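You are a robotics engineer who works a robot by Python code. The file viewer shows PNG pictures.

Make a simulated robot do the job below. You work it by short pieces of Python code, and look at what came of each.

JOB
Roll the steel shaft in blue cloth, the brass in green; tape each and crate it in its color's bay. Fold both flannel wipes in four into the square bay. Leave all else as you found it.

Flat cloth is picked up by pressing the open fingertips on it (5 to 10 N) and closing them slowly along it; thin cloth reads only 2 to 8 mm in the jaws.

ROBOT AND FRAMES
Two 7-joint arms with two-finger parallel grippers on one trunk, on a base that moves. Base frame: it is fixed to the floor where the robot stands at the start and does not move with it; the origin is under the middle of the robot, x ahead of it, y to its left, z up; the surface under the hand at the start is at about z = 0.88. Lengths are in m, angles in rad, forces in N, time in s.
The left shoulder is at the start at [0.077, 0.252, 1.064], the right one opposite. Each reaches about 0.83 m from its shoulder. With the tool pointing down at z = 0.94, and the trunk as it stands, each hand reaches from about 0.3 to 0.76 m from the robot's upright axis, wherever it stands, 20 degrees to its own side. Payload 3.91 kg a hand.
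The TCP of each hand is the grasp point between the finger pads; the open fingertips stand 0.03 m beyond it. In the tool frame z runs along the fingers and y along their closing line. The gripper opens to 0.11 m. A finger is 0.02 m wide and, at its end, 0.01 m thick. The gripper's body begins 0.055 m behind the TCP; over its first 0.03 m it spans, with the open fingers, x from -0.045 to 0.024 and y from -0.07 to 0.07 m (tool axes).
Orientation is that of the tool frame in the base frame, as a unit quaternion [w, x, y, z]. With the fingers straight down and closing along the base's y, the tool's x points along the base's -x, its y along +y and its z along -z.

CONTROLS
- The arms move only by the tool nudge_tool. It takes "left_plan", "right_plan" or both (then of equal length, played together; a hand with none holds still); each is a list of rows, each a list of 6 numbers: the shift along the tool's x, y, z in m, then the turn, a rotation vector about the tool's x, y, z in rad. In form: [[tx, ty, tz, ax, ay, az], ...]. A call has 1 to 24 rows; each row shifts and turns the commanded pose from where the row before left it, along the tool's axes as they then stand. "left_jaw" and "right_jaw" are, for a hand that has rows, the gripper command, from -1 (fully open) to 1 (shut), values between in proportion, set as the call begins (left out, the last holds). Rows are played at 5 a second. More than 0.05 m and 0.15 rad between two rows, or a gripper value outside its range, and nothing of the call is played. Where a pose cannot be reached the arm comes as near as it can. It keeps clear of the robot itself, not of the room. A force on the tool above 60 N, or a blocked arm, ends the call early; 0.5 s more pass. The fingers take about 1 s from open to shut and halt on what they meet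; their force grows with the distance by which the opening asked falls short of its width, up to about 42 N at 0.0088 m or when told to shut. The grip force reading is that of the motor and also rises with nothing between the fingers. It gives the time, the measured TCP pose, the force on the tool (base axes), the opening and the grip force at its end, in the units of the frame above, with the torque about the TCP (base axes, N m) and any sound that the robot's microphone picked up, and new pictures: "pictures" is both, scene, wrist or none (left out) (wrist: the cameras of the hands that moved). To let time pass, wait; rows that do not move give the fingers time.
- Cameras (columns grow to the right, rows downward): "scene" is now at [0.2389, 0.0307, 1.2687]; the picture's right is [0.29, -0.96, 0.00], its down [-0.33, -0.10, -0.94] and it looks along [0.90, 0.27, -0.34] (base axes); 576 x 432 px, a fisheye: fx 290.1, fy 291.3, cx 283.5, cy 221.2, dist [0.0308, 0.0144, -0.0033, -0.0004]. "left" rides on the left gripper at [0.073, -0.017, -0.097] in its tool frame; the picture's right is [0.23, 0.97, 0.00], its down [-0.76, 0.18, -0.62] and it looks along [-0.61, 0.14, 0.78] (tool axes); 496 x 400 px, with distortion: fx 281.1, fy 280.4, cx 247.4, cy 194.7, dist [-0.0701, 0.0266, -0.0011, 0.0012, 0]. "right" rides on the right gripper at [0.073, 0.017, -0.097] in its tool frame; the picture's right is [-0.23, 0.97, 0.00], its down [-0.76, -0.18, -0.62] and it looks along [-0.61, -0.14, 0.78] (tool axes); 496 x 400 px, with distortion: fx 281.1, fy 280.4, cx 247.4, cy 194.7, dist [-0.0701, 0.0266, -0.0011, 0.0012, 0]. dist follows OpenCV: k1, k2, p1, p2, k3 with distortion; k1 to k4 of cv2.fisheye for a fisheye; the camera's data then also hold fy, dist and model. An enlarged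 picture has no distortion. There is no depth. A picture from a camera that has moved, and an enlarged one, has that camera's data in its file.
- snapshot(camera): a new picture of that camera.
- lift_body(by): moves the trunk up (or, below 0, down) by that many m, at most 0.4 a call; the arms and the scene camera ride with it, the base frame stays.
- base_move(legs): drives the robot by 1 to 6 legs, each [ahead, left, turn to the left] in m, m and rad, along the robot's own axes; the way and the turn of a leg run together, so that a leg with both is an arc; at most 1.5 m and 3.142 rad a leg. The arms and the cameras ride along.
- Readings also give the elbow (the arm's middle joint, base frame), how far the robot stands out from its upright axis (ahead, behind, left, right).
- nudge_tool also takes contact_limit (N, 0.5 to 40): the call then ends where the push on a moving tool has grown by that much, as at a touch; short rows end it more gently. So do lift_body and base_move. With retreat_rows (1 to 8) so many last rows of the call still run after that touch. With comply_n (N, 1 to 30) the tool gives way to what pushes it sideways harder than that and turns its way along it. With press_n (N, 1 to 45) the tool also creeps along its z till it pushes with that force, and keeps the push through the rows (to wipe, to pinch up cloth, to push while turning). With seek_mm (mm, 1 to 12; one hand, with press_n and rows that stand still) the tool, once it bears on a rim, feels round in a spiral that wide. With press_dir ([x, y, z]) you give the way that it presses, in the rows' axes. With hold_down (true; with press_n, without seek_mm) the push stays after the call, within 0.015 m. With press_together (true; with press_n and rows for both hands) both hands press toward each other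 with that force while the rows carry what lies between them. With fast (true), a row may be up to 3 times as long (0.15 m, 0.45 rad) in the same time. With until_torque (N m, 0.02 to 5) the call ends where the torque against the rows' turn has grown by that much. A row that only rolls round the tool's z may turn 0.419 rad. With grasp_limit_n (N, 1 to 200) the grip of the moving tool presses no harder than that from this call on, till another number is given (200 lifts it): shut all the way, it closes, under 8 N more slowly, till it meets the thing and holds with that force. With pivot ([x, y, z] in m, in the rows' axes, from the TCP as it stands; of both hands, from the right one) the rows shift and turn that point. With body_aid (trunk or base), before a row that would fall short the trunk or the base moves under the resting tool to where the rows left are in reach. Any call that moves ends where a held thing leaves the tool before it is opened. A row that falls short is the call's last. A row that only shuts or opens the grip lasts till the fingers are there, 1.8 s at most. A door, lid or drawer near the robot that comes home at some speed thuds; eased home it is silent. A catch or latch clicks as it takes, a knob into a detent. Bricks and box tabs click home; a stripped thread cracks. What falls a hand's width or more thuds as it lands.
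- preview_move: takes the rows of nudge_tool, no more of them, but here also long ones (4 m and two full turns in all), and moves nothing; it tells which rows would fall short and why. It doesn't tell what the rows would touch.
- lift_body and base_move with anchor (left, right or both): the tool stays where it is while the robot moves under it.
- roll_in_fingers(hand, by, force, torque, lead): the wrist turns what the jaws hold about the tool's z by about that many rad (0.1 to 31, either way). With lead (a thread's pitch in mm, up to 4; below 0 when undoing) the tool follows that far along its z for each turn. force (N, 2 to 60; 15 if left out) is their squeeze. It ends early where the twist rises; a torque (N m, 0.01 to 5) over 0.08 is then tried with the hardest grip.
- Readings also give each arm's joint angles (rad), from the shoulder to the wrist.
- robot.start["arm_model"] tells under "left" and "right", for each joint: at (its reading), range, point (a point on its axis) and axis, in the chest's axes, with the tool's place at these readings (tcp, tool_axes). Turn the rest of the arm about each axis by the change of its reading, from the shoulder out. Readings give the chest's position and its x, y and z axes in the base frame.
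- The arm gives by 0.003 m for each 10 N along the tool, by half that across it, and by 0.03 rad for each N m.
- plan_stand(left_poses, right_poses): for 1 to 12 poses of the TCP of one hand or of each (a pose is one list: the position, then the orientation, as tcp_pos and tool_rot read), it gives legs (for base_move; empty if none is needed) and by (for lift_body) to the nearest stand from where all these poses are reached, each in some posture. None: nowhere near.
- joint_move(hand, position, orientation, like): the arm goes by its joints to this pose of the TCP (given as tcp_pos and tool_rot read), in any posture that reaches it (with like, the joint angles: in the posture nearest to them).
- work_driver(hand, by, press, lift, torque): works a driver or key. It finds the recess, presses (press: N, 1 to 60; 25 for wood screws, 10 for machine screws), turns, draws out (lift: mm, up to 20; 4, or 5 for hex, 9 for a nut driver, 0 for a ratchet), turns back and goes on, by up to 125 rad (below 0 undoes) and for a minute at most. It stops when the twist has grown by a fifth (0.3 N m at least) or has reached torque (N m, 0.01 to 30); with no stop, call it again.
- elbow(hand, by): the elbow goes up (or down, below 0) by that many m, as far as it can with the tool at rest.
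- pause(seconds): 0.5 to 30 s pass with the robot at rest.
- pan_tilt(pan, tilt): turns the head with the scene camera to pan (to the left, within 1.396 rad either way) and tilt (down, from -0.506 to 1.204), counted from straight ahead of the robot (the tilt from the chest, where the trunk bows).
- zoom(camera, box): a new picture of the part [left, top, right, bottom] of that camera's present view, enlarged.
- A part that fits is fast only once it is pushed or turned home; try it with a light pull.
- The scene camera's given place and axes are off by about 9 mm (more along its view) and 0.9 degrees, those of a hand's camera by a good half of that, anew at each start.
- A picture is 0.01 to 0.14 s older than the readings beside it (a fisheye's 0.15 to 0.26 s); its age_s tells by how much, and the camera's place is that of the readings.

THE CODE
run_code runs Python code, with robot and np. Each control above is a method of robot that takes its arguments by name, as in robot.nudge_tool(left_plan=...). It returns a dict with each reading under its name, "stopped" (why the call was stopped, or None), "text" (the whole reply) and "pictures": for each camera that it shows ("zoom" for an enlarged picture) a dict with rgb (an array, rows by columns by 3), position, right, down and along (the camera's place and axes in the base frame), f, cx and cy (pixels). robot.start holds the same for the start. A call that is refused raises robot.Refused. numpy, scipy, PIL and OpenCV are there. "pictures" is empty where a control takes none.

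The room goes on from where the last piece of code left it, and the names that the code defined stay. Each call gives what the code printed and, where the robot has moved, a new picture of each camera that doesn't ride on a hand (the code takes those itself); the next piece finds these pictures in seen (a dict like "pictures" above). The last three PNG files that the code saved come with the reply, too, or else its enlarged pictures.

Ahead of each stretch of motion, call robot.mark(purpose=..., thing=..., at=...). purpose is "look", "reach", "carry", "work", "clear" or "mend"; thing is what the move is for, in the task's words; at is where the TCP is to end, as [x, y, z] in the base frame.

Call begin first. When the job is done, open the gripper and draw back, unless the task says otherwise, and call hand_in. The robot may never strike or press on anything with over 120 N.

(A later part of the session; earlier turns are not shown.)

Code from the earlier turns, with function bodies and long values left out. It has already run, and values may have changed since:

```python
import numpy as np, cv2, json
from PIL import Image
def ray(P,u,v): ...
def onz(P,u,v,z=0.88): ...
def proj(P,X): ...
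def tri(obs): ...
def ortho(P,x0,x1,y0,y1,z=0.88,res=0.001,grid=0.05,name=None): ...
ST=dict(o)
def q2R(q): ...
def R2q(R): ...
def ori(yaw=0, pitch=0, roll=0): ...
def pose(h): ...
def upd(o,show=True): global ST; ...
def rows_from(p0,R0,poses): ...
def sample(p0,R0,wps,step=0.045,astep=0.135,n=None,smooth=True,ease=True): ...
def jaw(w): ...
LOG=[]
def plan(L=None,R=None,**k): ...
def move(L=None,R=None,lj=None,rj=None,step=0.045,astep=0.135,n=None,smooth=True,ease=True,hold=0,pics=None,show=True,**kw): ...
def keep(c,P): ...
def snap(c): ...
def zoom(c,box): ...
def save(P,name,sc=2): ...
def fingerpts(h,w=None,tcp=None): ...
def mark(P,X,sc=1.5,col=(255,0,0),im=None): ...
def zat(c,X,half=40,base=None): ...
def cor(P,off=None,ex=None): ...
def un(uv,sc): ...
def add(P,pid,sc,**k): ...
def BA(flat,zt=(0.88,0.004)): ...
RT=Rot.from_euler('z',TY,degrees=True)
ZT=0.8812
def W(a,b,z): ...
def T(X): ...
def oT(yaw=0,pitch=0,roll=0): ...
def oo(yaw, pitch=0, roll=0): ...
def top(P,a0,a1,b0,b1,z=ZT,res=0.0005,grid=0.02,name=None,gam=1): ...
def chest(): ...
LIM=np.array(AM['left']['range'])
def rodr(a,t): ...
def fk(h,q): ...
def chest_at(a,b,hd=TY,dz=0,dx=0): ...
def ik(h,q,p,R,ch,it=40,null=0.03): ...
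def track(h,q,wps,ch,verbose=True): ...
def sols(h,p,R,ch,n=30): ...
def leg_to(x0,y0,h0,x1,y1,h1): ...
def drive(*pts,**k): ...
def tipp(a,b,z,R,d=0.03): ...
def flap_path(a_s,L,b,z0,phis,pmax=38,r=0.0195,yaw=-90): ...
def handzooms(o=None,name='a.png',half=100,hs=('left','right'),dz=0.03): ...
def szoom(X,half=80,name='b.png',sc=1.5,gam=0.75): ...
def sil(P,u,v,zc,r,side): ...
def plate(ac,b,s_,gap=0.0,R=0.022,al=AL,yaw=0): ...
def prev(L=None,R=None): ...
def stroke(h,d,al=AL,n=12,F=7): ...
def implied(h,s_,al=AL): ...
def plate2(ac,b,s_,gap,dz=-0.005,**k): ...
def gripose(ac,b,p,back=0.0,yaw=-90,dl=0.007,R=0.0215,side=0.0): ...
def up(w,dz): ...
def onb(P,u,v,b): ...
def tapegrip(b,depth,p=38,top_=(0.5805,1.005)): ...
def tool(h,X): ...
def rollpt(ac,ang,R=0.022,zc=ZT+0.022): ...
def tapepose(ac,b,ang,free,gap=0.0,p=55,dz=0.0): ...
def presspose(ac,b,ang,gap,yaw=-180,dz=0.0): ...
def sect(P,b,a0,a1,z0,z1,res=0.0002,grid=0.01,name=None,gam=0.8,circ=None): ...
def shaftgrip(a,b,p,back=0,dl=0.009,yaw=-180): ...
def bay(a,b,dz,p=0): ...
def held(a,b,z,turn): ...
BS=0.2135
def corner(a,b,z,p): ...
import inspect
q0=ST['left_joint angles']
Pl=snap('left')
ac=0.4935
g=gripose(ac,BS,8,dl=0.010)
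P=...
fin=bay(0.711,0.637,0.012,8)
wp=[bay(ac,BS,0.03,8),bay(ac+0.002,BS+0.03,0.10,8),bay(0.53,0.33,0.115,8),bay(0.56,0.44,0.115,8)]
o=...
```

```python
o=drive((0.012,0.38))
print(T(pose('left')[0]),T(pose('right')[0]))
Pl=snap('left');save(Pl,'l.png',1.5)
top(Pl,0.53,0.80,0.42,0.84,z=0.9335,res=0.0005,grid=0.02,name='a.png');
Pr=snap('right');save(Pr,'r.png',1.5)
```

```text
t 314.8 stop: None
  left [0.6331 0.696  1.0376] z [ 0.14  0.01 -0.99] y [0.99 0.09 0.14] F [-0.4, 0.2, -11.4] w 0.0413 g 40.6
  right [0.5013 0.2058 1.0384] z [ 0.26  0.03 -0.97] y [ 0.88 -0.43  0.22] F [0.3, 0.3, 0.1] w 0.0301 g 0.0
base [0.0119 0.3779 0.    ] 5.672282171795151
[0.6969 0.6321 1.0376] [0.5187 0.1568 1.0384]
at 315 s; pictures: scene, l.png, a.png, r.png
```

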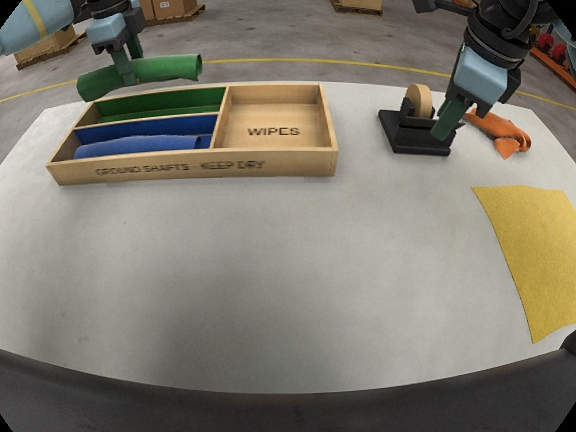

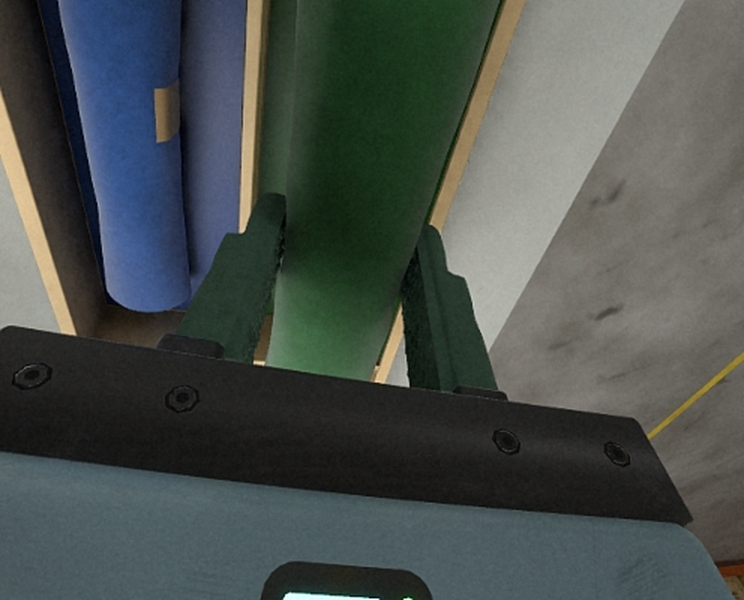

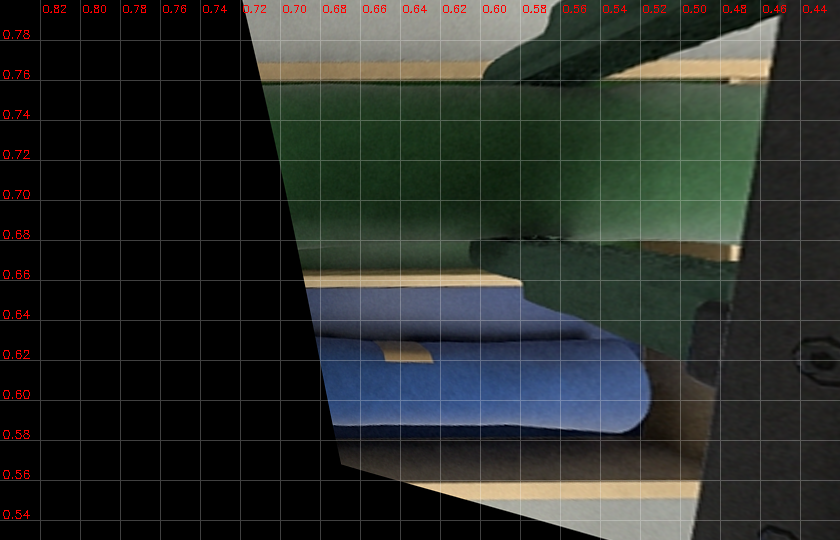

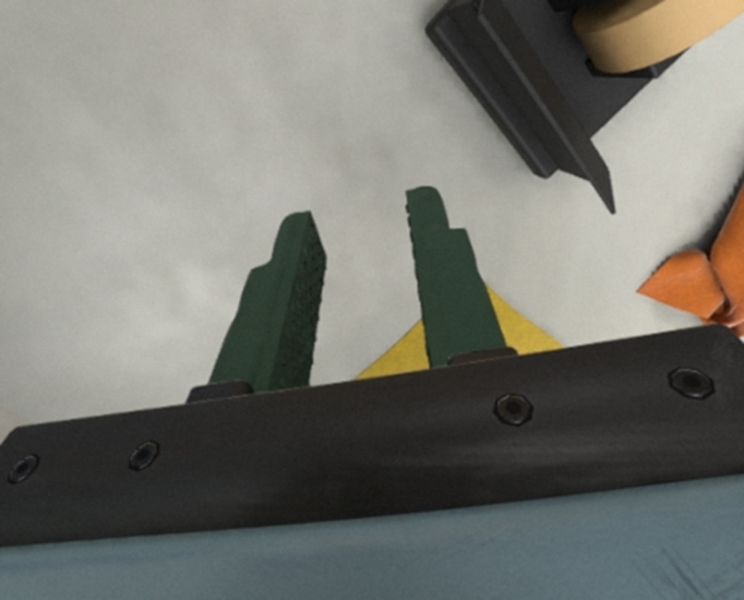

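```python
wp=[bay(0.719,0.637,0.085,7),bay(0.721,0.637,0.05,6),bay(0.719,0.637,0.035,5)]
wp2=[bay(0.713,0.637,0.02,5),bay(0.711,0.637,0.009,5)]
if prev(L=wp+wp2):
    o=move(L=wp+wp2,step=0.008,contact_limit=10,pics='wrist')
    print(T(pose('left')[0]),T(bay(0.711,0.637,0.012,5)[0]))
    save(o['pictures']['left'],'l.png',1.5)
    szoom(W(0.711,0.637,0.93),90,'b.png')
```

```text
every row is in reach
t 320.0 stop: None
  left [0.6443 0.7007 0.9342] z [ 0.08  0.01 -1.  ] y [0.99 0.09 0.08] F [-3.1, -0.7, -9.7] w 0.0413 g 41.2
  right [0.501  0.2053 1.0386] z [ 0.26  0.03 -0.97] y [ 0.88 -0.43  0.22] F [0.0, 0.0, -0.2] w 0.0301 g 0.0
  > left joints allow a turn about the tool's z of: [1.745, -4.189]
[0.7085 0.6357 0.9342] [0.7093 0.637  0.9356]
at 320 s; pictures: scene, l.png, b.png
```

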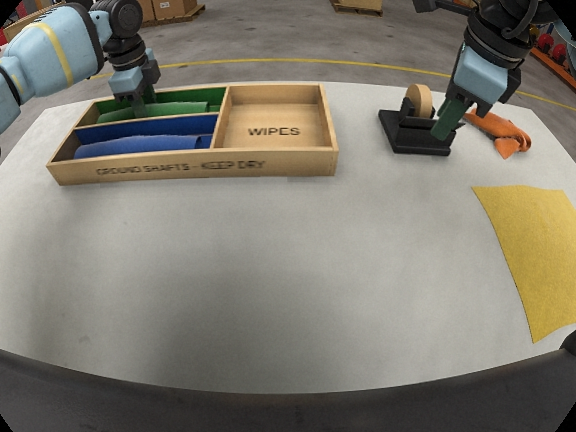

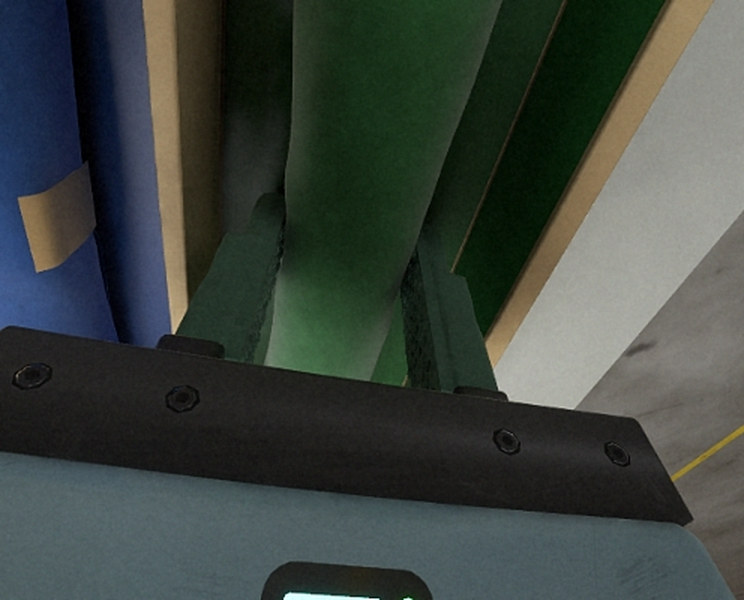

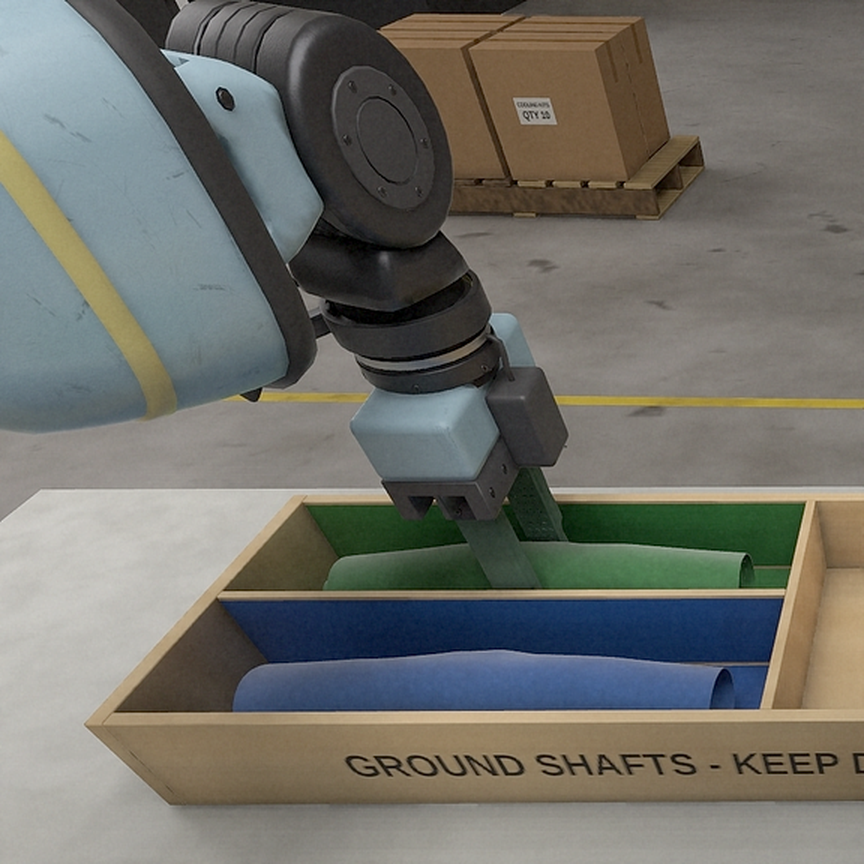

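```python
p,Rq=pose('left')
o=move(L=[(p+[0,0,-0.004],Rq)],n=3,contact_limit=8,pics='wrist')
print(T(pose('left')[0]))
```

```text
t 320.8 stop: None
  left [0.6439 0.7009 0.9336] z [ 0.08  0.01 -1.  ] y [0.99 0.09 0.08] F [-2.5, -0.4, -2.5] w 0.0413 g 40.5
  right [0.5007 0.2051 1.0387] z [ 0.26  0.03 -0.97] y [ 0.88 -0.43  0.22] F [-0.1, -0.1, 0.0] w 0.0301 g 0.0
  > left joints allow a turn about the tool's z of: [1.745, -4.189]
[0.7081 0.636  0.9336]
at 321 s; pictures: scene
```

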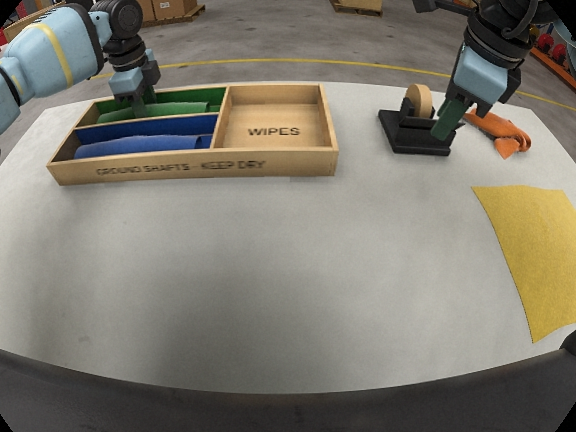

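```python
p,Rq=pose('left')
end=(W(0.64,0.62,1.06),oo(-90,8))
robot.mark(purpose='clear',thing='brass shaft rolled in green cloth',at=list(map(float,end[0])))
o=upd(robot.nudge_tool(left_plan=[[0.]*6],left_jaw=jaw(0.053)))
z=Rq.apply([0,0,1])
o=move(L=[(p+[0,0,0.03],Rq),(p+[0,0,0.07]-0.005*RT.apply([1,0,0]),Rq),end],step=0.03,pics='wrist')
Pl=o['pictures']['left'];save(Pl,'l.png',1.6)
top(Pl,0.53,0.80,0.42,0.84,z=0.913,res=0.0005,grid=0.02,name='a.png',gam=0.7);
szoom(W(0.69,0.637,0.93),90,'b.png')
```

```text
t 323.4 stop: None
  left [0.6438 0.7009 0.9337] z [ 0.08  0.01 -1.  ] y [0.99 0.1  0.08] F [-0.3, -0.1, 0.3] w 0.0533 g 0.1
  right [0.5006 0.205  1.0386] z [ 0.26  0.03 -0.97] y [ 0.88 -0.43  0.22] F [-0.1, 0.5, -0.2] w 0.0301 g 0.0
  > left joints allow a turn about the tool's z of: [1.745, -4.189]
t 325.3 stop: None
  left [0.5786 0.6784 1.0547] z [ 0.14  0.01 -0.99] y [0.98 0.09 0.15] F [-0.3, 0.0, 0.0] w 0.0533 g 0.1
  right [0.5005 0.205  1.0386] z [ 0.26  0.03 -0.97] y [ 0.88 -0.43  0.22] F [-0.3, 0.3, -0.1] w 0.0301 g 0.0
  > left joints allow a turn about the tool's z of: [2.094, -4.014]
at 325 s; pictures: scene, l.png, a.png, b.png
```

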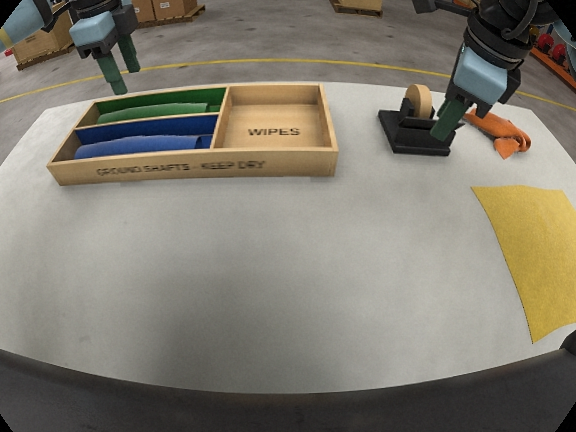

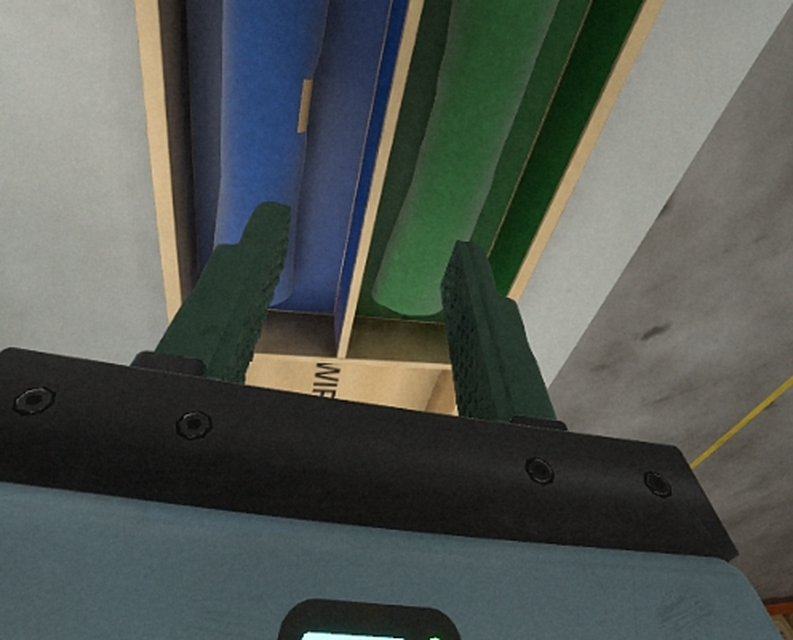

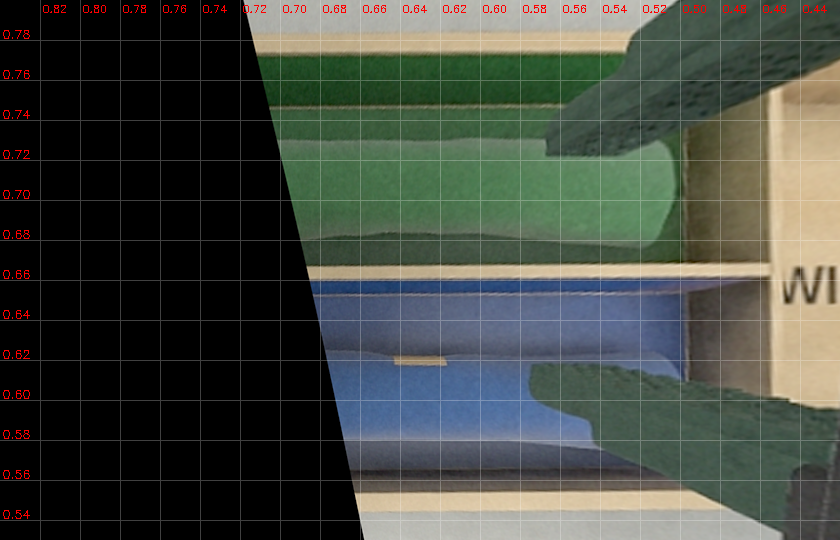

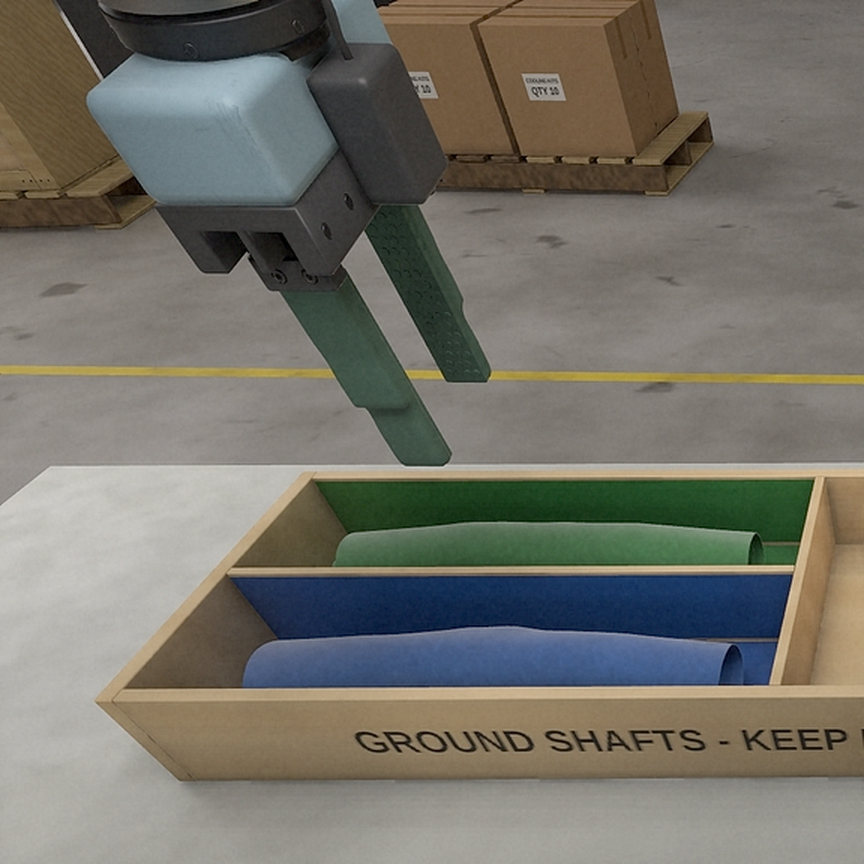

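```python
print(LIM.round(2))
ba,bb=T([*ST['robot x, y, heading'][:2],0])[:2]
def pv(L=None,R=None):
    a={h+'_plan':rows_from(*pose(h),[(x[0],x[1]) for x in w]) for h,w in(('left',L),('right',R)) if w}
    n=max(len(v) for v in a.values());a={k:v+[[0.]*6]*(n-len(v)) for k,v in a.items()}
    return robot.preview_move(**a)['text']
for s_,rl,rr in [(0.14,0,0),(0.12,0,0),(0.10,10,10),(0.10,15,15),(0.10,20,20),(0.09,20,20),(0.09,25,25),(0.10,5,20),(0.10,20,5)]:
    L=[tipp(ba+0.53,bb+0.14,0.98,oo(-90,0,-rl)),tipp(ba+0.53,bb+s_/2,0.885,oo(-90,0,-rl))]
    Rr=[tipp(ba+0.53,bb-0.14,0.98,oo(-90,0,rr)),tipp(ba+0.53,bb-s_/2,0.885,oo(-90,0,rr))]
    print(s_,rl,rr,pv(L,Rr)[:330].replace('\n',' | '))
```

```text
[[-1.15  2.97]
 [-0.4   2.57]
 [-2.57  2.57]
 [ 0.03  2.51]
 [-2.86  2.86]
 [-2.01  2.01]
 [-3.    3.  ]]
0.14 0 0 every row is in reach
0.12 0 0 every row is in reach
0.1 10 10 every row is in reach
0.1 15 15 every row is in reach
0.1 20 20 every row is in reach
0.09 20 20 every row is in reach
0.09 25 25 every row is in reach
0.1 5 20 every row is in reach
0.1 20 5 every row is in reach
at 325 s; pictures: scene
```

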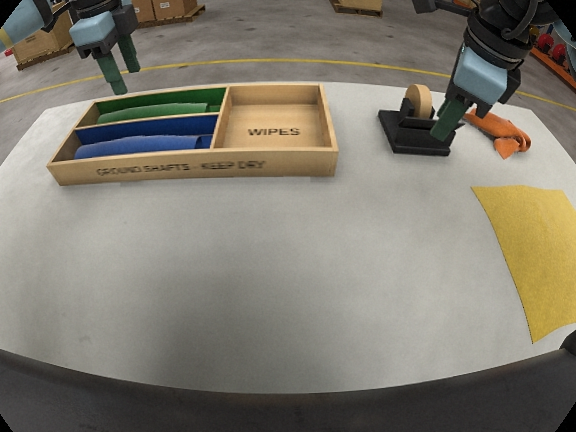

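```python
for s_,rl,rr in [(0.02,0,0),(0.08,0,0)]:
    L=[tipp(ba+0.53,bb+0.14,0.98,oo(-90,0,-rl)),tipp(ba+0.53,bb+s_/2,0.885,oo(-90,0,-rl))]
    Rr=[tipp(ba+0.53,bb-0.14,0.98,oo(-90,0,rr)),tipp(ba+0.53,bb-s_/2,0.885,oo(-90,0,rr))]
    print(s_,rl,rr,pv(L,Rr)[:530].replace('\n',' | '))
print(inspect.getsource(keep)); print(type(LOG),len(LOG))
for i in range(len(LOG)-32,len(LOG)):
    e=LOG[i]
    P=e if isinstance(e,dict) else e[-1]
    print(i,P.get('cam'),P['rgb'].shape,np.round(T(P['position']),3),[k for k in P if k not in('rgb','position','right','down','along','f','cx','cy','cam','fy','dist','model')])
```

```text
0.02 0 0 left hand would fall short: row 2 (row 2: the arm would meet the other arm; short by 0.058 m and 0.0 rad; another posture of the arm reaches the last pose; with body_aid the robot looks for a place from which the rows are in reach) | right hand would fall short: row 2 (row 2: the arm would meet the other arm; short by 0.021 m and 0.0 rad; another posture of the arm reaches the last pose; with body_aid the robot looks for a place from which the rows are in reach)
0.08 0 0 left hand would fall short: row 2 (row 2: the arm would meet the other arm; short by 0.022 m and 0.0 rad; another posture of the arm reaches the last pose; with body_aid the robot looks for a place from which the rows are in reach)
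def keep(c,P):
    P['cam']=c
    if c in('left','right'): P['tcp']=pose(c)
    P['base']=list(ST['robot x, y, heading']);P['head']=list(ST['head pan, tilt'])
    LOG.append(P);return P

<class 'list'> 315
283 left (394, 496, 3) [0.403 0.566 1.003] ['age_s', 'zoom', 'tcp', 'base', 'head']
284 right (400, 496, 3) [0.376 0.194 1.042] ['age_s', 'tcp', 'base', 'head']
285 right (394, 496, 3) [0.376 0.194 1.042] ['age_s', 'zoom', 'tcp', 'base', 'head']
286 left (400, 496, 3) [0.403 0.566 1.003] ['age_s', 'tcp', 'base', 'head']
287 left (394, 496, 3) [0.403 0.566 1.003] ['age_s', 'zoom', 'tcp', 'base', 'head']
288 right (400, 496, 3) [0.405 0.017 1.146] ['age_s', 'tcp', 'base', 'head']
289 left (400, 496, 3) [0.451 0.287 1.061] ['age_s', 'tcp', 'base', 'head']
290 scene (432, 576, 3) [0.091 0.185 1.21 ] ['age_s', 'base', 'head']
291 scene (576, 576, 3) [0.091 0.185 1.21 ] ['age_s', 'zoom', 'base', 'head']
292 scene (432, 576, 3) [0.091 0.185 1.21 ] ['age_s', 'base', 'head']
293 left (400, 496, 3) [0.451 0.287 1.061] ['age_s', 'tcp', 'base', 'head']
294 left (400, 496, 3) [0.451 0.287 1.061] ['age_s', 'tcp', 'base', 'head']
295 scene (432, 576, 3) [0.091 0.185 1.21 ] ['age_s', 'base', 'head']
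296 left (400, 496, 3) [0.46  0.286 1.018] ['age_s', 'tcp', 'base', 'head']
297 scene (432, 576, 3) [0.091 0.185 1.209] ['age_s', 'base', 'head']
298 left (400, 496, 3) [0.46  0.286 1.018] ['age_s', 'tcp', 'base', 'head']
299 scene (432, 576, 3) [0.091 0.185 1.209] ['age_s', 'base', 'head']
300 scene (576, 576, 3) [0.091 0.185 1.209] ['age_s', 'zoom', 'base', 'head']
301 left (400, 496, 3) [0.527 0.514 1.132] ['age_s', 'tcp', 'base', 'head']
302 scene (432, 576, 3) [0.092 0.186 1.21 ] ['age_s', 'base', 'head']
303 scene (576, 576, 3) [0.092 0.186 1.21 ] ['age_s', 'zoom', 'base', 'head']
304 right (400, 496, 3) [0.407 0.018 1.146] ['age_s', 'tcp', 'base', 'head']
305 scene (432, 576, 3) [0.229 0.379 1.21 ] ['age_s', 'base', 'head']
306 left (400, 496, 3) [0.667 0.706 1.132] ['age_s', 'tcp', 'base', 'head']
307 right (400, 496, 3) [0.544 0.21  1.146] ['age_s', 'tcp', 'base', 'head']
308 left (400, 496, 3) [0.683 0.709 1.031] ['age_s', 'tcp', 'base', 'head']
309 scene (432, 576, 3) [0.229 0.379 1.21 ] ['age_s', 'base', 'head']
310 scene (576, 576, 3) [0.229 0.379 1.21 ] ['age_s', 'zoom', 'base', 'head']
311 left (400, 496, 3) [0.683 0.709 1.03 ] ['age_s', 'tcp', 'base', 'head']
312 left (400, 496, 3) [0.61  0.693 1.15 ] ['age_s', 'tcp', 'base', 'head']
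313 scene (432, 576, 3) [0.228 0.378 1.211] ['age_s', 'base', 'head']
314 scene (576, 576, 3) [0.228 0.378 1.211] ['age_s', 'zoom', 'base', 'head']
at 325 s; pictures: scene
```

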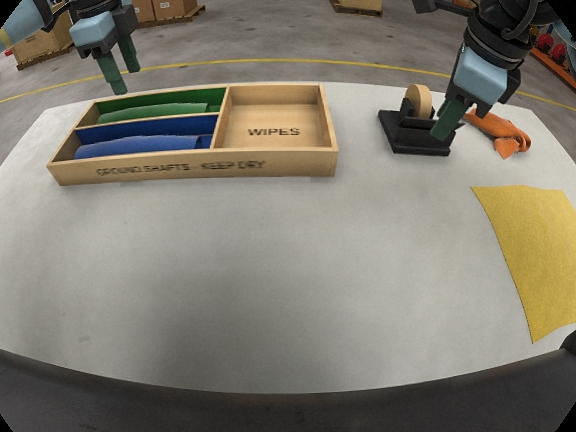

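```python
def toolsect(P,tcp,y0,name):
    P=cor(P);res=0.0004;xs=np.arange(0.16,-0.12,-res);zs_=np.arange(-0.30,0.04,res);Xx,Zz=np.meshgrid(xs,zs_)
    X=tcp[0]+tcp[1].apply(np.stack([Xx,np.full_like(Xx,y0),Zz],-1).reshape(-1,3));uv=proj(P,X.reshape(Xx.shape+(3,))).astype(np.float32)
    im=cv2.remap(np.ascontiguousarray(P['rgb']),uv[...,0],uv[...,1],cv2.INTER_CUBIC);im=(255*(im/255.)**0.6).astype(np.uint8);ov=im.copy()
    for x in np.arange(-0.12,0.16,0.02):
        j=int(round((0.16-x)/res));cv2.line(ov,(j,0),(j,im.shape[0]),(255,255,255),1)
        for m in(im,ov):cv2.putText(m,'%.2f'%x,(j+2,12),0,0.4,(255,0,0),1)
    for z in np.arange(-0.30,0.04,0.02):
        i=int(round((z+0.30)/res));cv2.line(ov,(0,i),(im.shape[1],i),(255,255,255),1)
        for m in(im,ov):cv2.putText(m,'%.2f'%z,(2,i-2),0,0.4,(255,0,0),1)
    Image.fromarray(cv2.addWeighted(im,0.75,ov,0.25,0)).save(name)
toolsect(LOG[299],LOG[298]['tcp'],-0.0,'a.png')
toolsect(LOG[300],LOG[298]['tcp'],-0.0,'b.png')
```

```text
at 325 s; pictures: a.png, b.png
```

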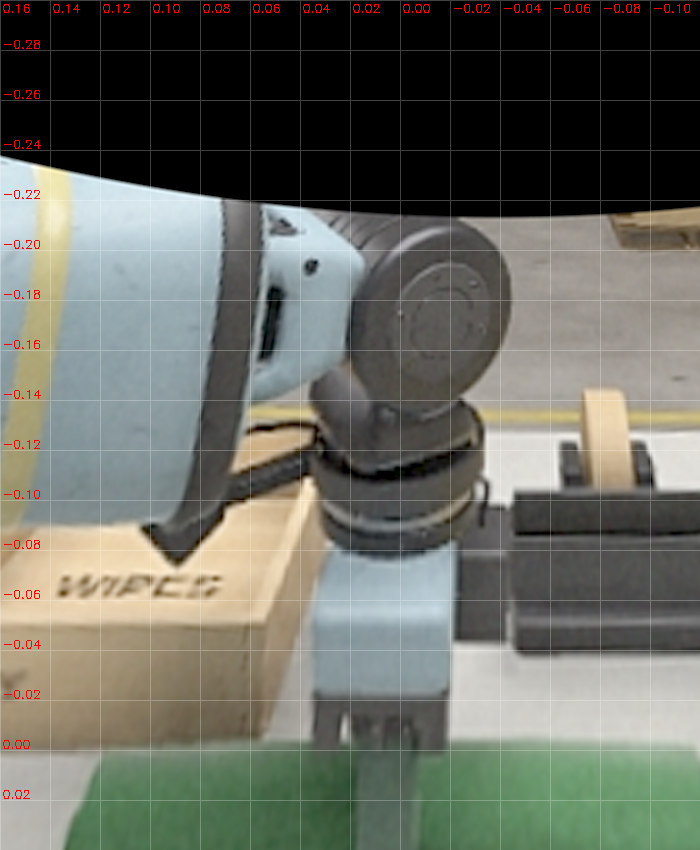

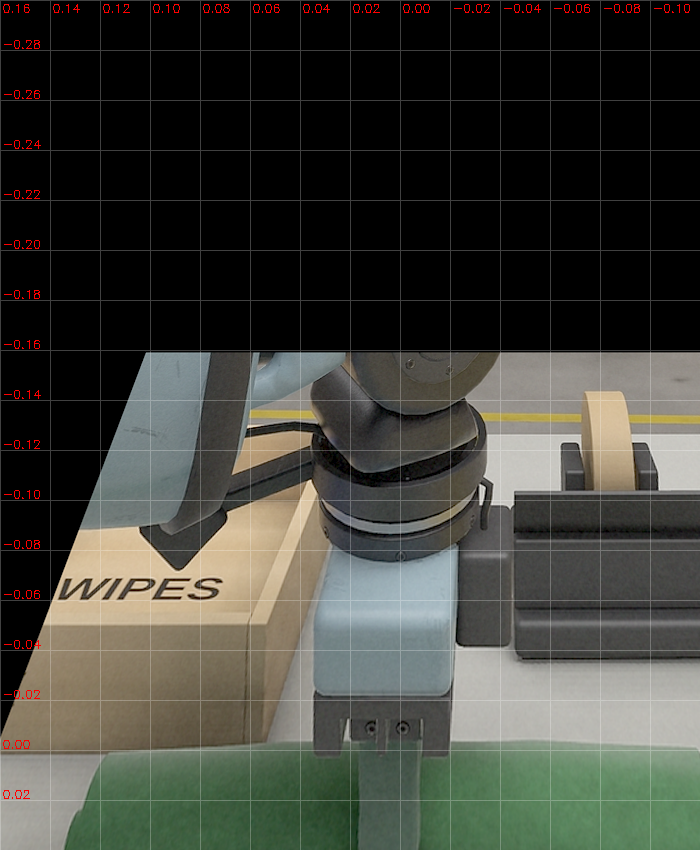

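```python
ch=chest_at(0,0)
for (a,b,z,pit) in [(0.45,-0.05,0.885,0),(0.53,-0.05,0.885,0),(0.60,-0.05,0.885,0),(0.53,-0.05,1.05,0),(0.72,-0.05,1.04,20),(0.60,-0.05,0.895,25)]:
    print(a,b,z,pit)
    q=ST['right_joint angles']
    q,e,_=ik('right',q,*tipp(a,b,z,oo(-90,pit,6)),ch,it=80)
    print(' start',q.round(2),round(e,3))
    track('right',q,[(*tipp(a,b,z,oo(y,pit,6)),y) for y in (0,45,90)],ch)
print(pv(None,[tipp(ba+0.53,bb-0.1,1.0,oo(-60,0,6)),tipp(ba+0.53,bb-0.05,0.95,oo(20,0,6)),tipp(ba+0.53,bb-0.05,0.885,oo(90,0,6))]))
```

```text
0.45 -0.05 0.885 0
 start [ 2.34  0.46 -1.69  1.92 -1.39  1.38 -0.13] 0.0
right 0 [ 2.26  0.46 -1.59  1.92 -1.44  1.46 -1.69] err 0.000 marg 0.55 elb [ 0.38 -0.37  1.1 ]
right 45 [ 2.24  0.47 -1.58  1.92 -1.45  1.47 -2.48] err 0.000 marg 0.53 elb [ 0.38 -0.37  1.1 ]
right 90 [ 2.11  0.46 -1.43  1.92 -1.53  1.6  -2.97] err 0.056 marg 0.03 elb [ 0.39 -0.37  1.06]
0.53 -0.05 0.885 0
 start [ 2.32  0.38 -1.7   1.59 -1.36  1.41 -0.38] 0.0
right 0 [ 2.25  0.39 -1.61  1.59 -1.42  1.47 -1.94] err 0.000 marg 0.53 elb [ 0.39 -0.35  1.1 ]
right 45 [ 2.23  0.39 -1.58  1.59 -1.45  1.5  -2.72] err 0.000 marg 0.28 elb [ 0.39 -0.35  1.09]
right 90 [ 2.11  0.38 -1.42  1.6  -1.55  1.61 -2.97] err 0.105 marg 0.03 elb [ 0.4  -0.35  1.06]
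0.6 -0.05 0.885 0
 start [ 2.28  0.26 -1.7   1.24 -1.34  1.45 -0.61] 0.0
right 0 [ 2.24  0.26 -1.62  1.24 -1.41  1.5  -2.17] err 0.000 marg 0.51 elb [ 0.4  -0.31  1.1 ]
right 45 [ 2.2   0.26 -1.56  1.24 -1.46  1.53 -2.95] err 0.000 marg 0.05 elb [ 0.4  -0.31  1.09]
right 90 [ 2.13  0.26 -1.44  1.24 -1.56  1.61 -2.97] err 0.151 marg 0.03 elb [ 0.4  -0.31  1.07]
0.53 -0.05 1.05 0
 start [ 2.56  0.32 -1.57  1.39 -1.15  1.67 -0.46] 0.0
right 0 [ 2.53  0.32 -1.53  1.39 -1.18  1.7  -2.02] err 0.000 marg 0.31 elb [ 0.37 -0.33  1.19]
right 45 [ 2.49  0.32 -1.46  1.39 -1.22  1.74 -2.78] err 0.000 marg 0.22 elb [ 0.38 -0.33  1.18]
right 90 [ 2.25  0.25 -1.09  1.39 -1.5   1.98 -2.97] err 0.108 marg 0.03 elb [ 0.4  -0.31  1.12]
0.72 -0.05 1.04 20
 start [ 2.45  0.03 -1.6   0.67 -1.48  1.46 -0.94] 0.0
right 0 [ 2.43  0.03 -1.52  0.67 -1.56  1.49 -2.51] err 0.000 marg 0.43 elb [ 0.39 -0.23  1.16]
right 45 [ 2.42  0.03 -1.51  0.67 -1.57  1.5  -2.97] err 0.064 marg 0.03 elb [ 0.39 -0.23  1.16]
right 90 [ 2.42  0.04 -1.51  0.7  -1.57  1.49 -2.97] err 0.218 marg 0.03 elb [ 0.39 -0.24  1.16]
0.6 -0.05 0.895 25
 start [ 2.35  0.4  -1.76  1.69 -1.79  1.23 -0.24] 0.0
right 0 [ 2.28  0.41 -1.67  1.69 -1.84  1.29 -1.82] err 0.000 marg 0.69 elb [ 0.39 -0.36  1.11]
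right 45 [ 2.31  0.41 -1.71  1.69 -1.82  1.26 -2.6 ] err 0.000 marg 0.40 elb [ 0.39 -0.36  1.12]
right 90 [ 2.57  0.33 -2.05  1.7  -1.62  0.99 -2.97] err 0.074 marg 0.03 elb [ 0.37 -0.34  1.19]
right hand would fall short: row 3 (row 3: joint 7 at its end (1 is at the shoulder); short by 0.026 m and 0.471 rad; another posture of the arm reaches the last pose; with body_aid the robot looks for a place from which the rows are in reach)
at 325 s; pictures: scene
```

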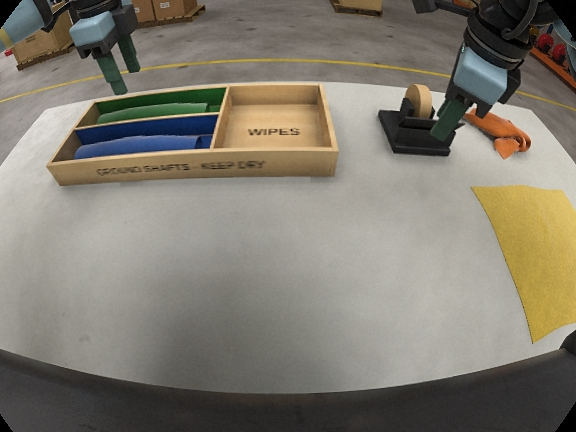

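```python
for st in [(-0.125,-0.12),(-0.13,-0.15)]:
    ch=chest_at(*st);print(st)
    qL,_=track('left',ST['left_joint angles'],[(*tipp(0.50,0.12,1.025,oo(-90,8)),'start')],chest_at(*st),False)
    qL,_,_=ik('left',ST['left_joint angles'],*tipp(0.50,0.12,1.025,oo(-90,8)),ch,it=60)
    qR,_,_=ik('right',ST['right_joint angles'],*tipp(0.38,-0.34,1.01,oo(-120,15)),ch,it=60)
    L=[(*tipp(0.515,-0.11,0.93,oo(-180,4)),'hov'),(*tipp(0.515,-0.11,0.884,oo(-180,4)),'pinch'),(*tipp(0.515,-0.11,1.045,oo(-180,10,-10)),'lift'),(*tipp(0.515,0.05,0.89,oo(-180,4,-20)),'lay'),(*tipp(0.45,0.08,0.95,oo(-130,4,-10)),'up'),(*tipp(0.40,0.03,0.884,oo(-90,0,-6)),'p2'),(*tipp(0.40,0.03,1.06,oo(-90,0,-6)),'l2')]
    Rr=[(*tipp(0.285,-0.11,0.93,oo(-180,0)),'hov'),(*tipp(0.285,-0.11,0.884,oo(-180,0)),'pinch'),(*tipp(0.285,-0.11,1.045,oo(-180,0,-10)),'lift'),(*tipp(0.285,0.05,0.89,oo(-180,0,-20)),'lay'),(*tipp(0.33,-0.05,0.95,oo(-220,0,0)),'up'),(*tipp(0.40,-0.07,0.884,oo(-270,0,6)),'p2'),(*tipp(0.40,-0.07,1.06,oo(-270,0,6)),'l2')]
    qL,_=track('left',qL,L,ch);qR,_=track('right',qR,Rr,ch)
ch=chest_at(0.012,0.38)
qL,_,_=ik('left',qL,*tipp(0.55,0.43,1.06,oo(-90,0,-6)),ch,it=60);qR,_,_=ik('right',qR,*tipp(0.55,0.33,1.06,oo(-270,0,6)),ch,it=60)
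for h,q,sg,y in(('left',qL,1,-90),('right',qR,-1,-270)):
    track(h,q,[(*tipp(a,0.38+sg*0.05,z,oo(y,p,-sg*6)),) for a,z,p in[(0.55,1.09,10),(0.74,1.09,25),(0.74,1.03,25),(0.60,0.90,20)]],ch)
```

```text
(-0.125, -0.12)
left hov [ 2.31  0.   -1.62  0.86  1.69 -1.6  -2.28] err 0.000 marg 0.40 elb [0.28 0.1  1.12]
left pinch [ 2.24  0.02 -1.64  0.91  1.64 -1.54 -2.26] err 0.000 marg 0.42 elb [0.28 0.11 1.1 ]
left lift [ 2.44  0.1  -1.47  0.94  1.72 -1.61 -2.28] err 0.000 marg 0.40 elb [0.27 0.14 1.17]
left lay [ 2.1   0.59 -1.41  1.27  1.74 -1.43 -2.48] err 0.000 marg 0.52 elb [0.24 0.29 1.06]
left up [ 2.28  0.72 -1.49  1.57  1.75 -1.58 -1.4 ] err 0.000 marg 0.43 elb [0.22 0.33 1.11]
left p2 [ 2.24  0.65 -1.6   1.74  1.71 -1.5  -0.49] err 0.000 marg 0.51 elb [0.23 0.31 1.09]
left l2 [ 2.54  0.57 -1.51  1.52  1.97 -1.77 -0.54] err 0.000 marg 0.24 elb [0.22 0.29 1.18]
right hov [ 2.43  0.23 -1.62  1.85 -1.28  1.51  1.6 ] err 0.000 marg 0.50 elb [ 0.27 -0.42  1.16]
right pinch [ 2.35  0.22 -1.68  1.88 -1.38  1.46  1.63] err 0.000 marg 0.55 elb [ 0.27 -0.42  1.13]
right lift [ 2.66  0.1  -1.57  1.59 -1.05  1.79  1.5 ] err 0.000 marg 0.22 elb [ 0.24 -0.38  1.23]
right lay [ 2.35 -0.37 -1.72  0.97 -1.31  1.82  1.46] err 0.083 marg 0.03 elb [ 0.24 -0.22  1.12]
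right up [ 2.48  0.03 -1.66  1.5  -1.22  1.52  2.15] err 0.033 marg 0.43 elb [ 0.26 -0.35  1.17]
right p2 [ 2.38  0.09 -1.8   1.38 -1.25  1.32  2.81] err 0.000 marg 0.19 elb [ 0.28 -0.37  1.14]
right l2 [ 2.65  0.03 -1.7   1.14 -1.    1.6   2.68] err 0.000 marg 0.31 elb [ 0.24 -0.35  1.23]
(-0.13, -0.15)
left hov [ 2.31  0.08 -1.63  0.92  1.69 -1.6  -2.3 ] err 0.000 marg 0.41 elb [0.27 0.1  1.12]
left pinch [ 2.24  0.1  -1.65  0.96  1.64 -1.53 -2.28] err 0.000 marg 0.47 elb [0.28 0.1  1.1 ]
left lift [ 2.44  0.17 -1.47  0.98  1.73 -1.61 -2.31] err 0.000 marg 0.39 elb [0.26 0.13 1.17]
left lay [ 2.1   0.63 -1.41  1.23  1.75 -1.44 -2.55] err 0.000 marg 0.45 elb [0.23 0.27 1.06]
left up [ 2.28  0.77 -1.49  1.54  1.75 -1.59 -1.48] err 0.000 marg 0.42 elb [0.2  0.31 1.1 ]
left p2 [ 2.24  0.72 -1.6   1.74  1.71 -1.51 -0.55] err 0.000 marg 0.50 elb [0.21 0.3  1.09]
left l2 [ 2.54  0.63 -1.53  1.52  1.96 -1.78 -0.61] err 0.000 marg 0.23 elb [0.21 0.27 1.18]
right hov [ 2.43  0.14 -1.62  1.75 -1.28  1.51  1.6 ] err 0.000 marg 0.50 elb [ 0.26 -0.42  1.16]
right pinch [ 2.35  0.13 -1.68  1.78 -1.37  1.45  1.62] err 0.000 marg 0.54 elb [ 0.27 -0.42  1.13]
right lift [ 2.66  0.01 -1.57  1.48 -1.06  1.79  1.48] err 0.000 marg 0.21 elb [ 0.23 -0.37  1.23]
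right lay [ 2.32 -0.37 -1.7   0.81 -1.36  1.85  1.4 ] err 0.141 marg 0.03 elb [ 0.24 -0.25  1.12]
right up [ 2.47 -0.07 -1.65  1.38 -1.22  1.54  2.12] err 0.093 marg 0.34 elb [ 0.26 -0.35  1.17]
right p2 [ 2.37 -0.   -1.79  1.27 -1.24  1.34  2.79] err 0.000 marg 0.21 elb [ 0.27 -0.37  1.13]
right l2 [ 2.64 -0.08 -1.69  1.   -1.01  1.62  2.66] err 0.000 marg 0.33 elb [ 0.23 -0.35  1.22]
left  [ 2.6   0.34 -1.5   1.44  1.87 -1.68 -0.42] err 0.000 marg 0.33 elb [0.38 0.71 1.21]
left  [ 2.49 -0.   -1.5   0.59  1.55 -1.49 -0.98] err 0.000 marg 0.40 elb [0.4  0.6  1.18]
left  [ 2.39  0.09 -1.5   0.82  1.48 -1.42 -0.85] err 0.000 marg 0.50 elb [0.41 0.63 1.15]
left  [ 2.22  0.41 -1.56  1.67  1.35 -1.4  -0.31] err 0.000 marg 0.61 elb [0.4  0.74 1.09]
right  [ 2.71  0.33 -1.66  1.44 -1.15  1.57  2.68] err 0.000 marg 0.26 elb [0.36 0.05 1.24]
right  [ 2.52 -0.01 -1.6   0.59 -1.49  1.46  2.16] err 0.000 marg 0.40 elb [0.39 0.16 1.19]
right  [ 2.43  0.09 -1.6   0.82 -1.56  1.38  2.29] err 0.000 marg 0.50 elb [0.41 0.13 1.16]
right  [ 2.22  0.41 -1.55  1.66 -1.79  1.41  2.83] err 0.000 marg 0.17 elb [0.4  0.02 1.09]
at 325 s; pictures: none, as the robot has not moved
```

```python
def seq(st,rollL,rollR,bend,pL=5,verbose=True):
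    ch=chest_at(*st)
    qL,_,_=ik('left',ST['left_joint angles'],*tipp(0.50,0.12,1.025,oo(-90,8)),ch,it=60)
    qR,_,_=ik('right',ST['right_joint angles'],*tipp(0.38,-0.34,1.01,oo(-120,15)),ch,it=60)
    L=[(*tipp(0.515,-0.11,0.93,oo(-180,pL)),'hov'),(*tipp(0.515,-0.11,0.884,oo(-180,pL)),'pinch'),(*tipp(0.515,-0.11,1.045,oo(-180,10,-10)),'lift'),(*tipp(0.515,bend,0.89,oo(-180,4,rollL)),'lay'),(*tipp(0.515,bend+0.02,0.92,oo(-180,4,rollL)),'rel'),(*tipp(0.40,bend-0.02,0.884,oo(-90,0,-6)),'p2'),(*tipp(0.40,bend-0.02,1.06,oo(-90,0,-6)),'l2')]
    Rr=[(*tipp(0.285,-0.11,0.93,oo(-180,0)),'hov'),(*tipp(0.285,-0.11,0.884,oo(-180,0)),'pinch'),(*tipp(0.285,-0.11,1.045,oo(-180,0,0)),'lift'),(*tipp(0.285,bend,0.89,oo(-180,0,rollR)),'lay'),(*tipp(0.285,bend+0.02,0.92,oo(-180,0,rollR)),'rel'),(*tipp(0.40,bend-0.12,0.884,oo(-270,0,6)),'p2'),(*tipp(0.40,bend-0.12,1.06,oo(-270,0,6)),'l2')]
    qL,e1=track('left',qL,L,ch,verbose);qR,e2=track('right',qR,Rr,ch,verbose);return np.round(e1,3),np.round(e2,3)
for st in [(-0.125,-0.06),(-0.11,-0.06),(-0.11,-0.04),(-0.125,-0.08)]:
    print(st,*seq(st,-15,-12,0.045,verbose=False))
seq((-0.115,-0.06),-15,-12,0.045);
# relative preview from the present stand
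da,db=ba+0.115,bb+0.06
def sh(w): return (w[0]+W(da,db,0)-W(0,0,0),w[1])
L=[tipp(0.515,-0.11,0.93,oo(-180,5)),tipp(0.515,-0.11,0.884,oo(-180,5)),tipp(0.515,-0.11,1.045,oo(-180,10,-10)),tipp(0.515,0.045,0.89,oo(-180,4,-15)),tipp(0.515,0.065,0.92,oo(-180,4,-15)),tipp(0.46,0.08,0.95,oo(-135,0,-6)),tipp(0.40,0.025,0.884,oo(-90,0,-6)),tipp(0.40,0.025,1.06,oo(-90,0,-6))]
Rr=[tipp(0.285,-0.11,0.93,oo(-180,0)),tipp(0.285,-0.11,0.884,oo(-180,0)),tipp(0.285,-0.11,1.045,oo(-180,0,0)),tipp(0.285,0.045,0.89,oo(-180,0,-12)),tipp(0.285,0.065,0.92,oo(-180,0,-12)),tipp(0.33,-0.08,0.95,oo(-225,0,6)),tipp(0.40,-0.075,0.884,oo(-270,0,6)),tipp(0.40,-0.075,1.06,oo(-270,0,6))]
print(pv([sh(w) for w in L],[sh(w) for w in Rr]))
```

```text
(-0.125, -0.06) [0. 0. 0. 0. 0. 0. 0.] [0. 0. 0. 0. 0. 0. 0.]
(-0.11, -0.06) [0. 0. 0. 0. 0. 0. 0.] [0. 0. 0. 0. 0. 0. 0.]
(-0.11, -0.04) [0. 0. 0. 0. 0. 0. 0.] [0. 0. 0. 0. 0. 0. 0.]
(-0.125, -0.08) [0. 0. 0. 0. 0. 0. 0.] [0. 0. 0. 0. 0. 0. 0.]
left hov [ 2.31 -0.17 -1.61  0.71  1.67 -1.6  -2.26] err 0.000 marg 0.24 elb [0.28 0.11 1.12]
left pinch [ 2.23 -0.14 -1.63  0.77  1.62 -1.54 -2.23] err 0.000 marg 0.26 elb [0.28 0.11 1.09]
left lift [ 2.44 -0.06 -1.45  0.81  1.71 -1.61 -2.25] err 0.000 marg 0.34 elb [0.27 0.14 1.17]
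left lay [ 2.15  0.45 -1.48  1.28  1.68 -1.43 -2.32] err 0.000 marg 0.58 elb [0.27 0.31 1.07]
left rel [ 2.19  0.48 -1.45  1.28  1.71 -1.49 -2.34] err 0.000 marg 0.52 elb [0.27 0.32 1.08]
left p2 [ 2.24  0.5  -1.59  1.71  1.7  -1.49 -0.36] err 0.000 marg 0.52 elb [0.26 0.33 1.1 ]
left l2 [ 2.53  0.43 -1.49  1.49  1.97 -1.74 -0.43] err 0.000 marg 0.27 elb [0.25 0.3  1.19]
right hov [ 2.43  0.41 -1.61  2.02 -1.29  1.52  1.59] err 0.000 marg 0.48 elb [ 0.26 -0.42  1.16]
right pinch [ 2.35  0.41 -1.67  2.05 -1.4   1.47  1.62] err 0.000 marg 0.47 elb [ 0.27 -0.42  1.13]
right lift [ 2.6   0.39 -1.47  1.85 -1.08  1.71  1.52] err 0.000 marg 0.30 elb [ 0.24 -0.41  1.21]
right lay [ 2.42 -0.21 -1.73  1.45 -1.25  1.61  1.61] err 0.000 marg 0.19 elb [ 0.27 -0.21  1.15]
right rel [ 2.46 -0.27 -1.69  1.35 -1.21  1.66  1.57] err 0.000 marg 0.14 elb [ 0.26 -0.2   1.16]
right p2 [ 2.41  0.29 -1.82  1.59 -1.27  1.31  2.81] err 0.000 marg 0.19 elb [ 0.28 -0.38  1.15]
right l2 [ 2.67  0.24 -1.7   1.37 -1.01  1.59  2.7 ] err 0.000 marg 0.30 elb [ 0.25 -0.36  1.23]
right hand would fall short: row 5 (row 5: the arm would meet the robot's body; short by 0.024 m and 0.0 rad; another posture of the arm reaches the last pose; with body_aid the robot looks for a place from which the rows are in reach)
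at 325 s; pictures: scene
```

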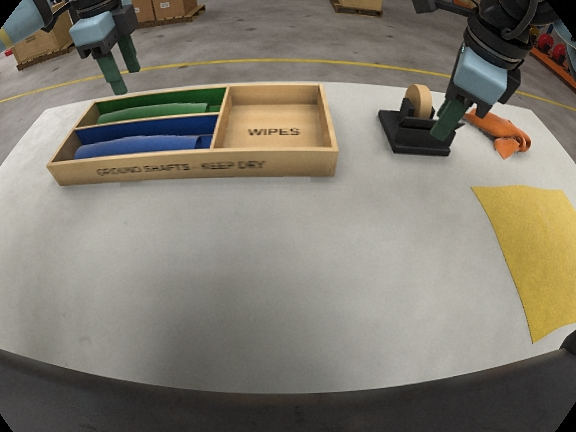

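```python
robot.mark(purpose='reach',thing='yellow flannel wipe',at=list(map(float,W(0.515,-0.11,0.914))))
o=drive((-0.122,-0.068))
print(T(pose('left')[0]),T(pose('right')[0]))
P=snap('scene');top(P,0.22,0.60,-0.32,0.10,res=0.0005,grid=0.02,name='a.png');
Pl=snap('left');save(Pl,'l.png',1.5)
Pr=snap('right');save(Pr,'r.png',1.5)
```

```text
t 329.5 stop: None
  left [0.4874 0.2204 1.0554] z [ 0.14  0.01 -0.99] y [0.99 0.09 0.14] F [-0.5, 0.0, 0.3] w 0.0533 g 0.0
  right [ 0.4058 -0.2524  1.0389] z [ 0.26  0.03 -0.97] y [ 0.87 -0.43  0.22] F [-0.7, -0.1, -0.1] w 0.0301 g 0.0
base [-0.1243 -0.0644  0.    ] 4.927437038125079
[0.5063 0.1727 1.0554] [ 0.3797 -0.2901  1.0389]
at 330 s; pictures: scene, a.png, l.png, r.png
```

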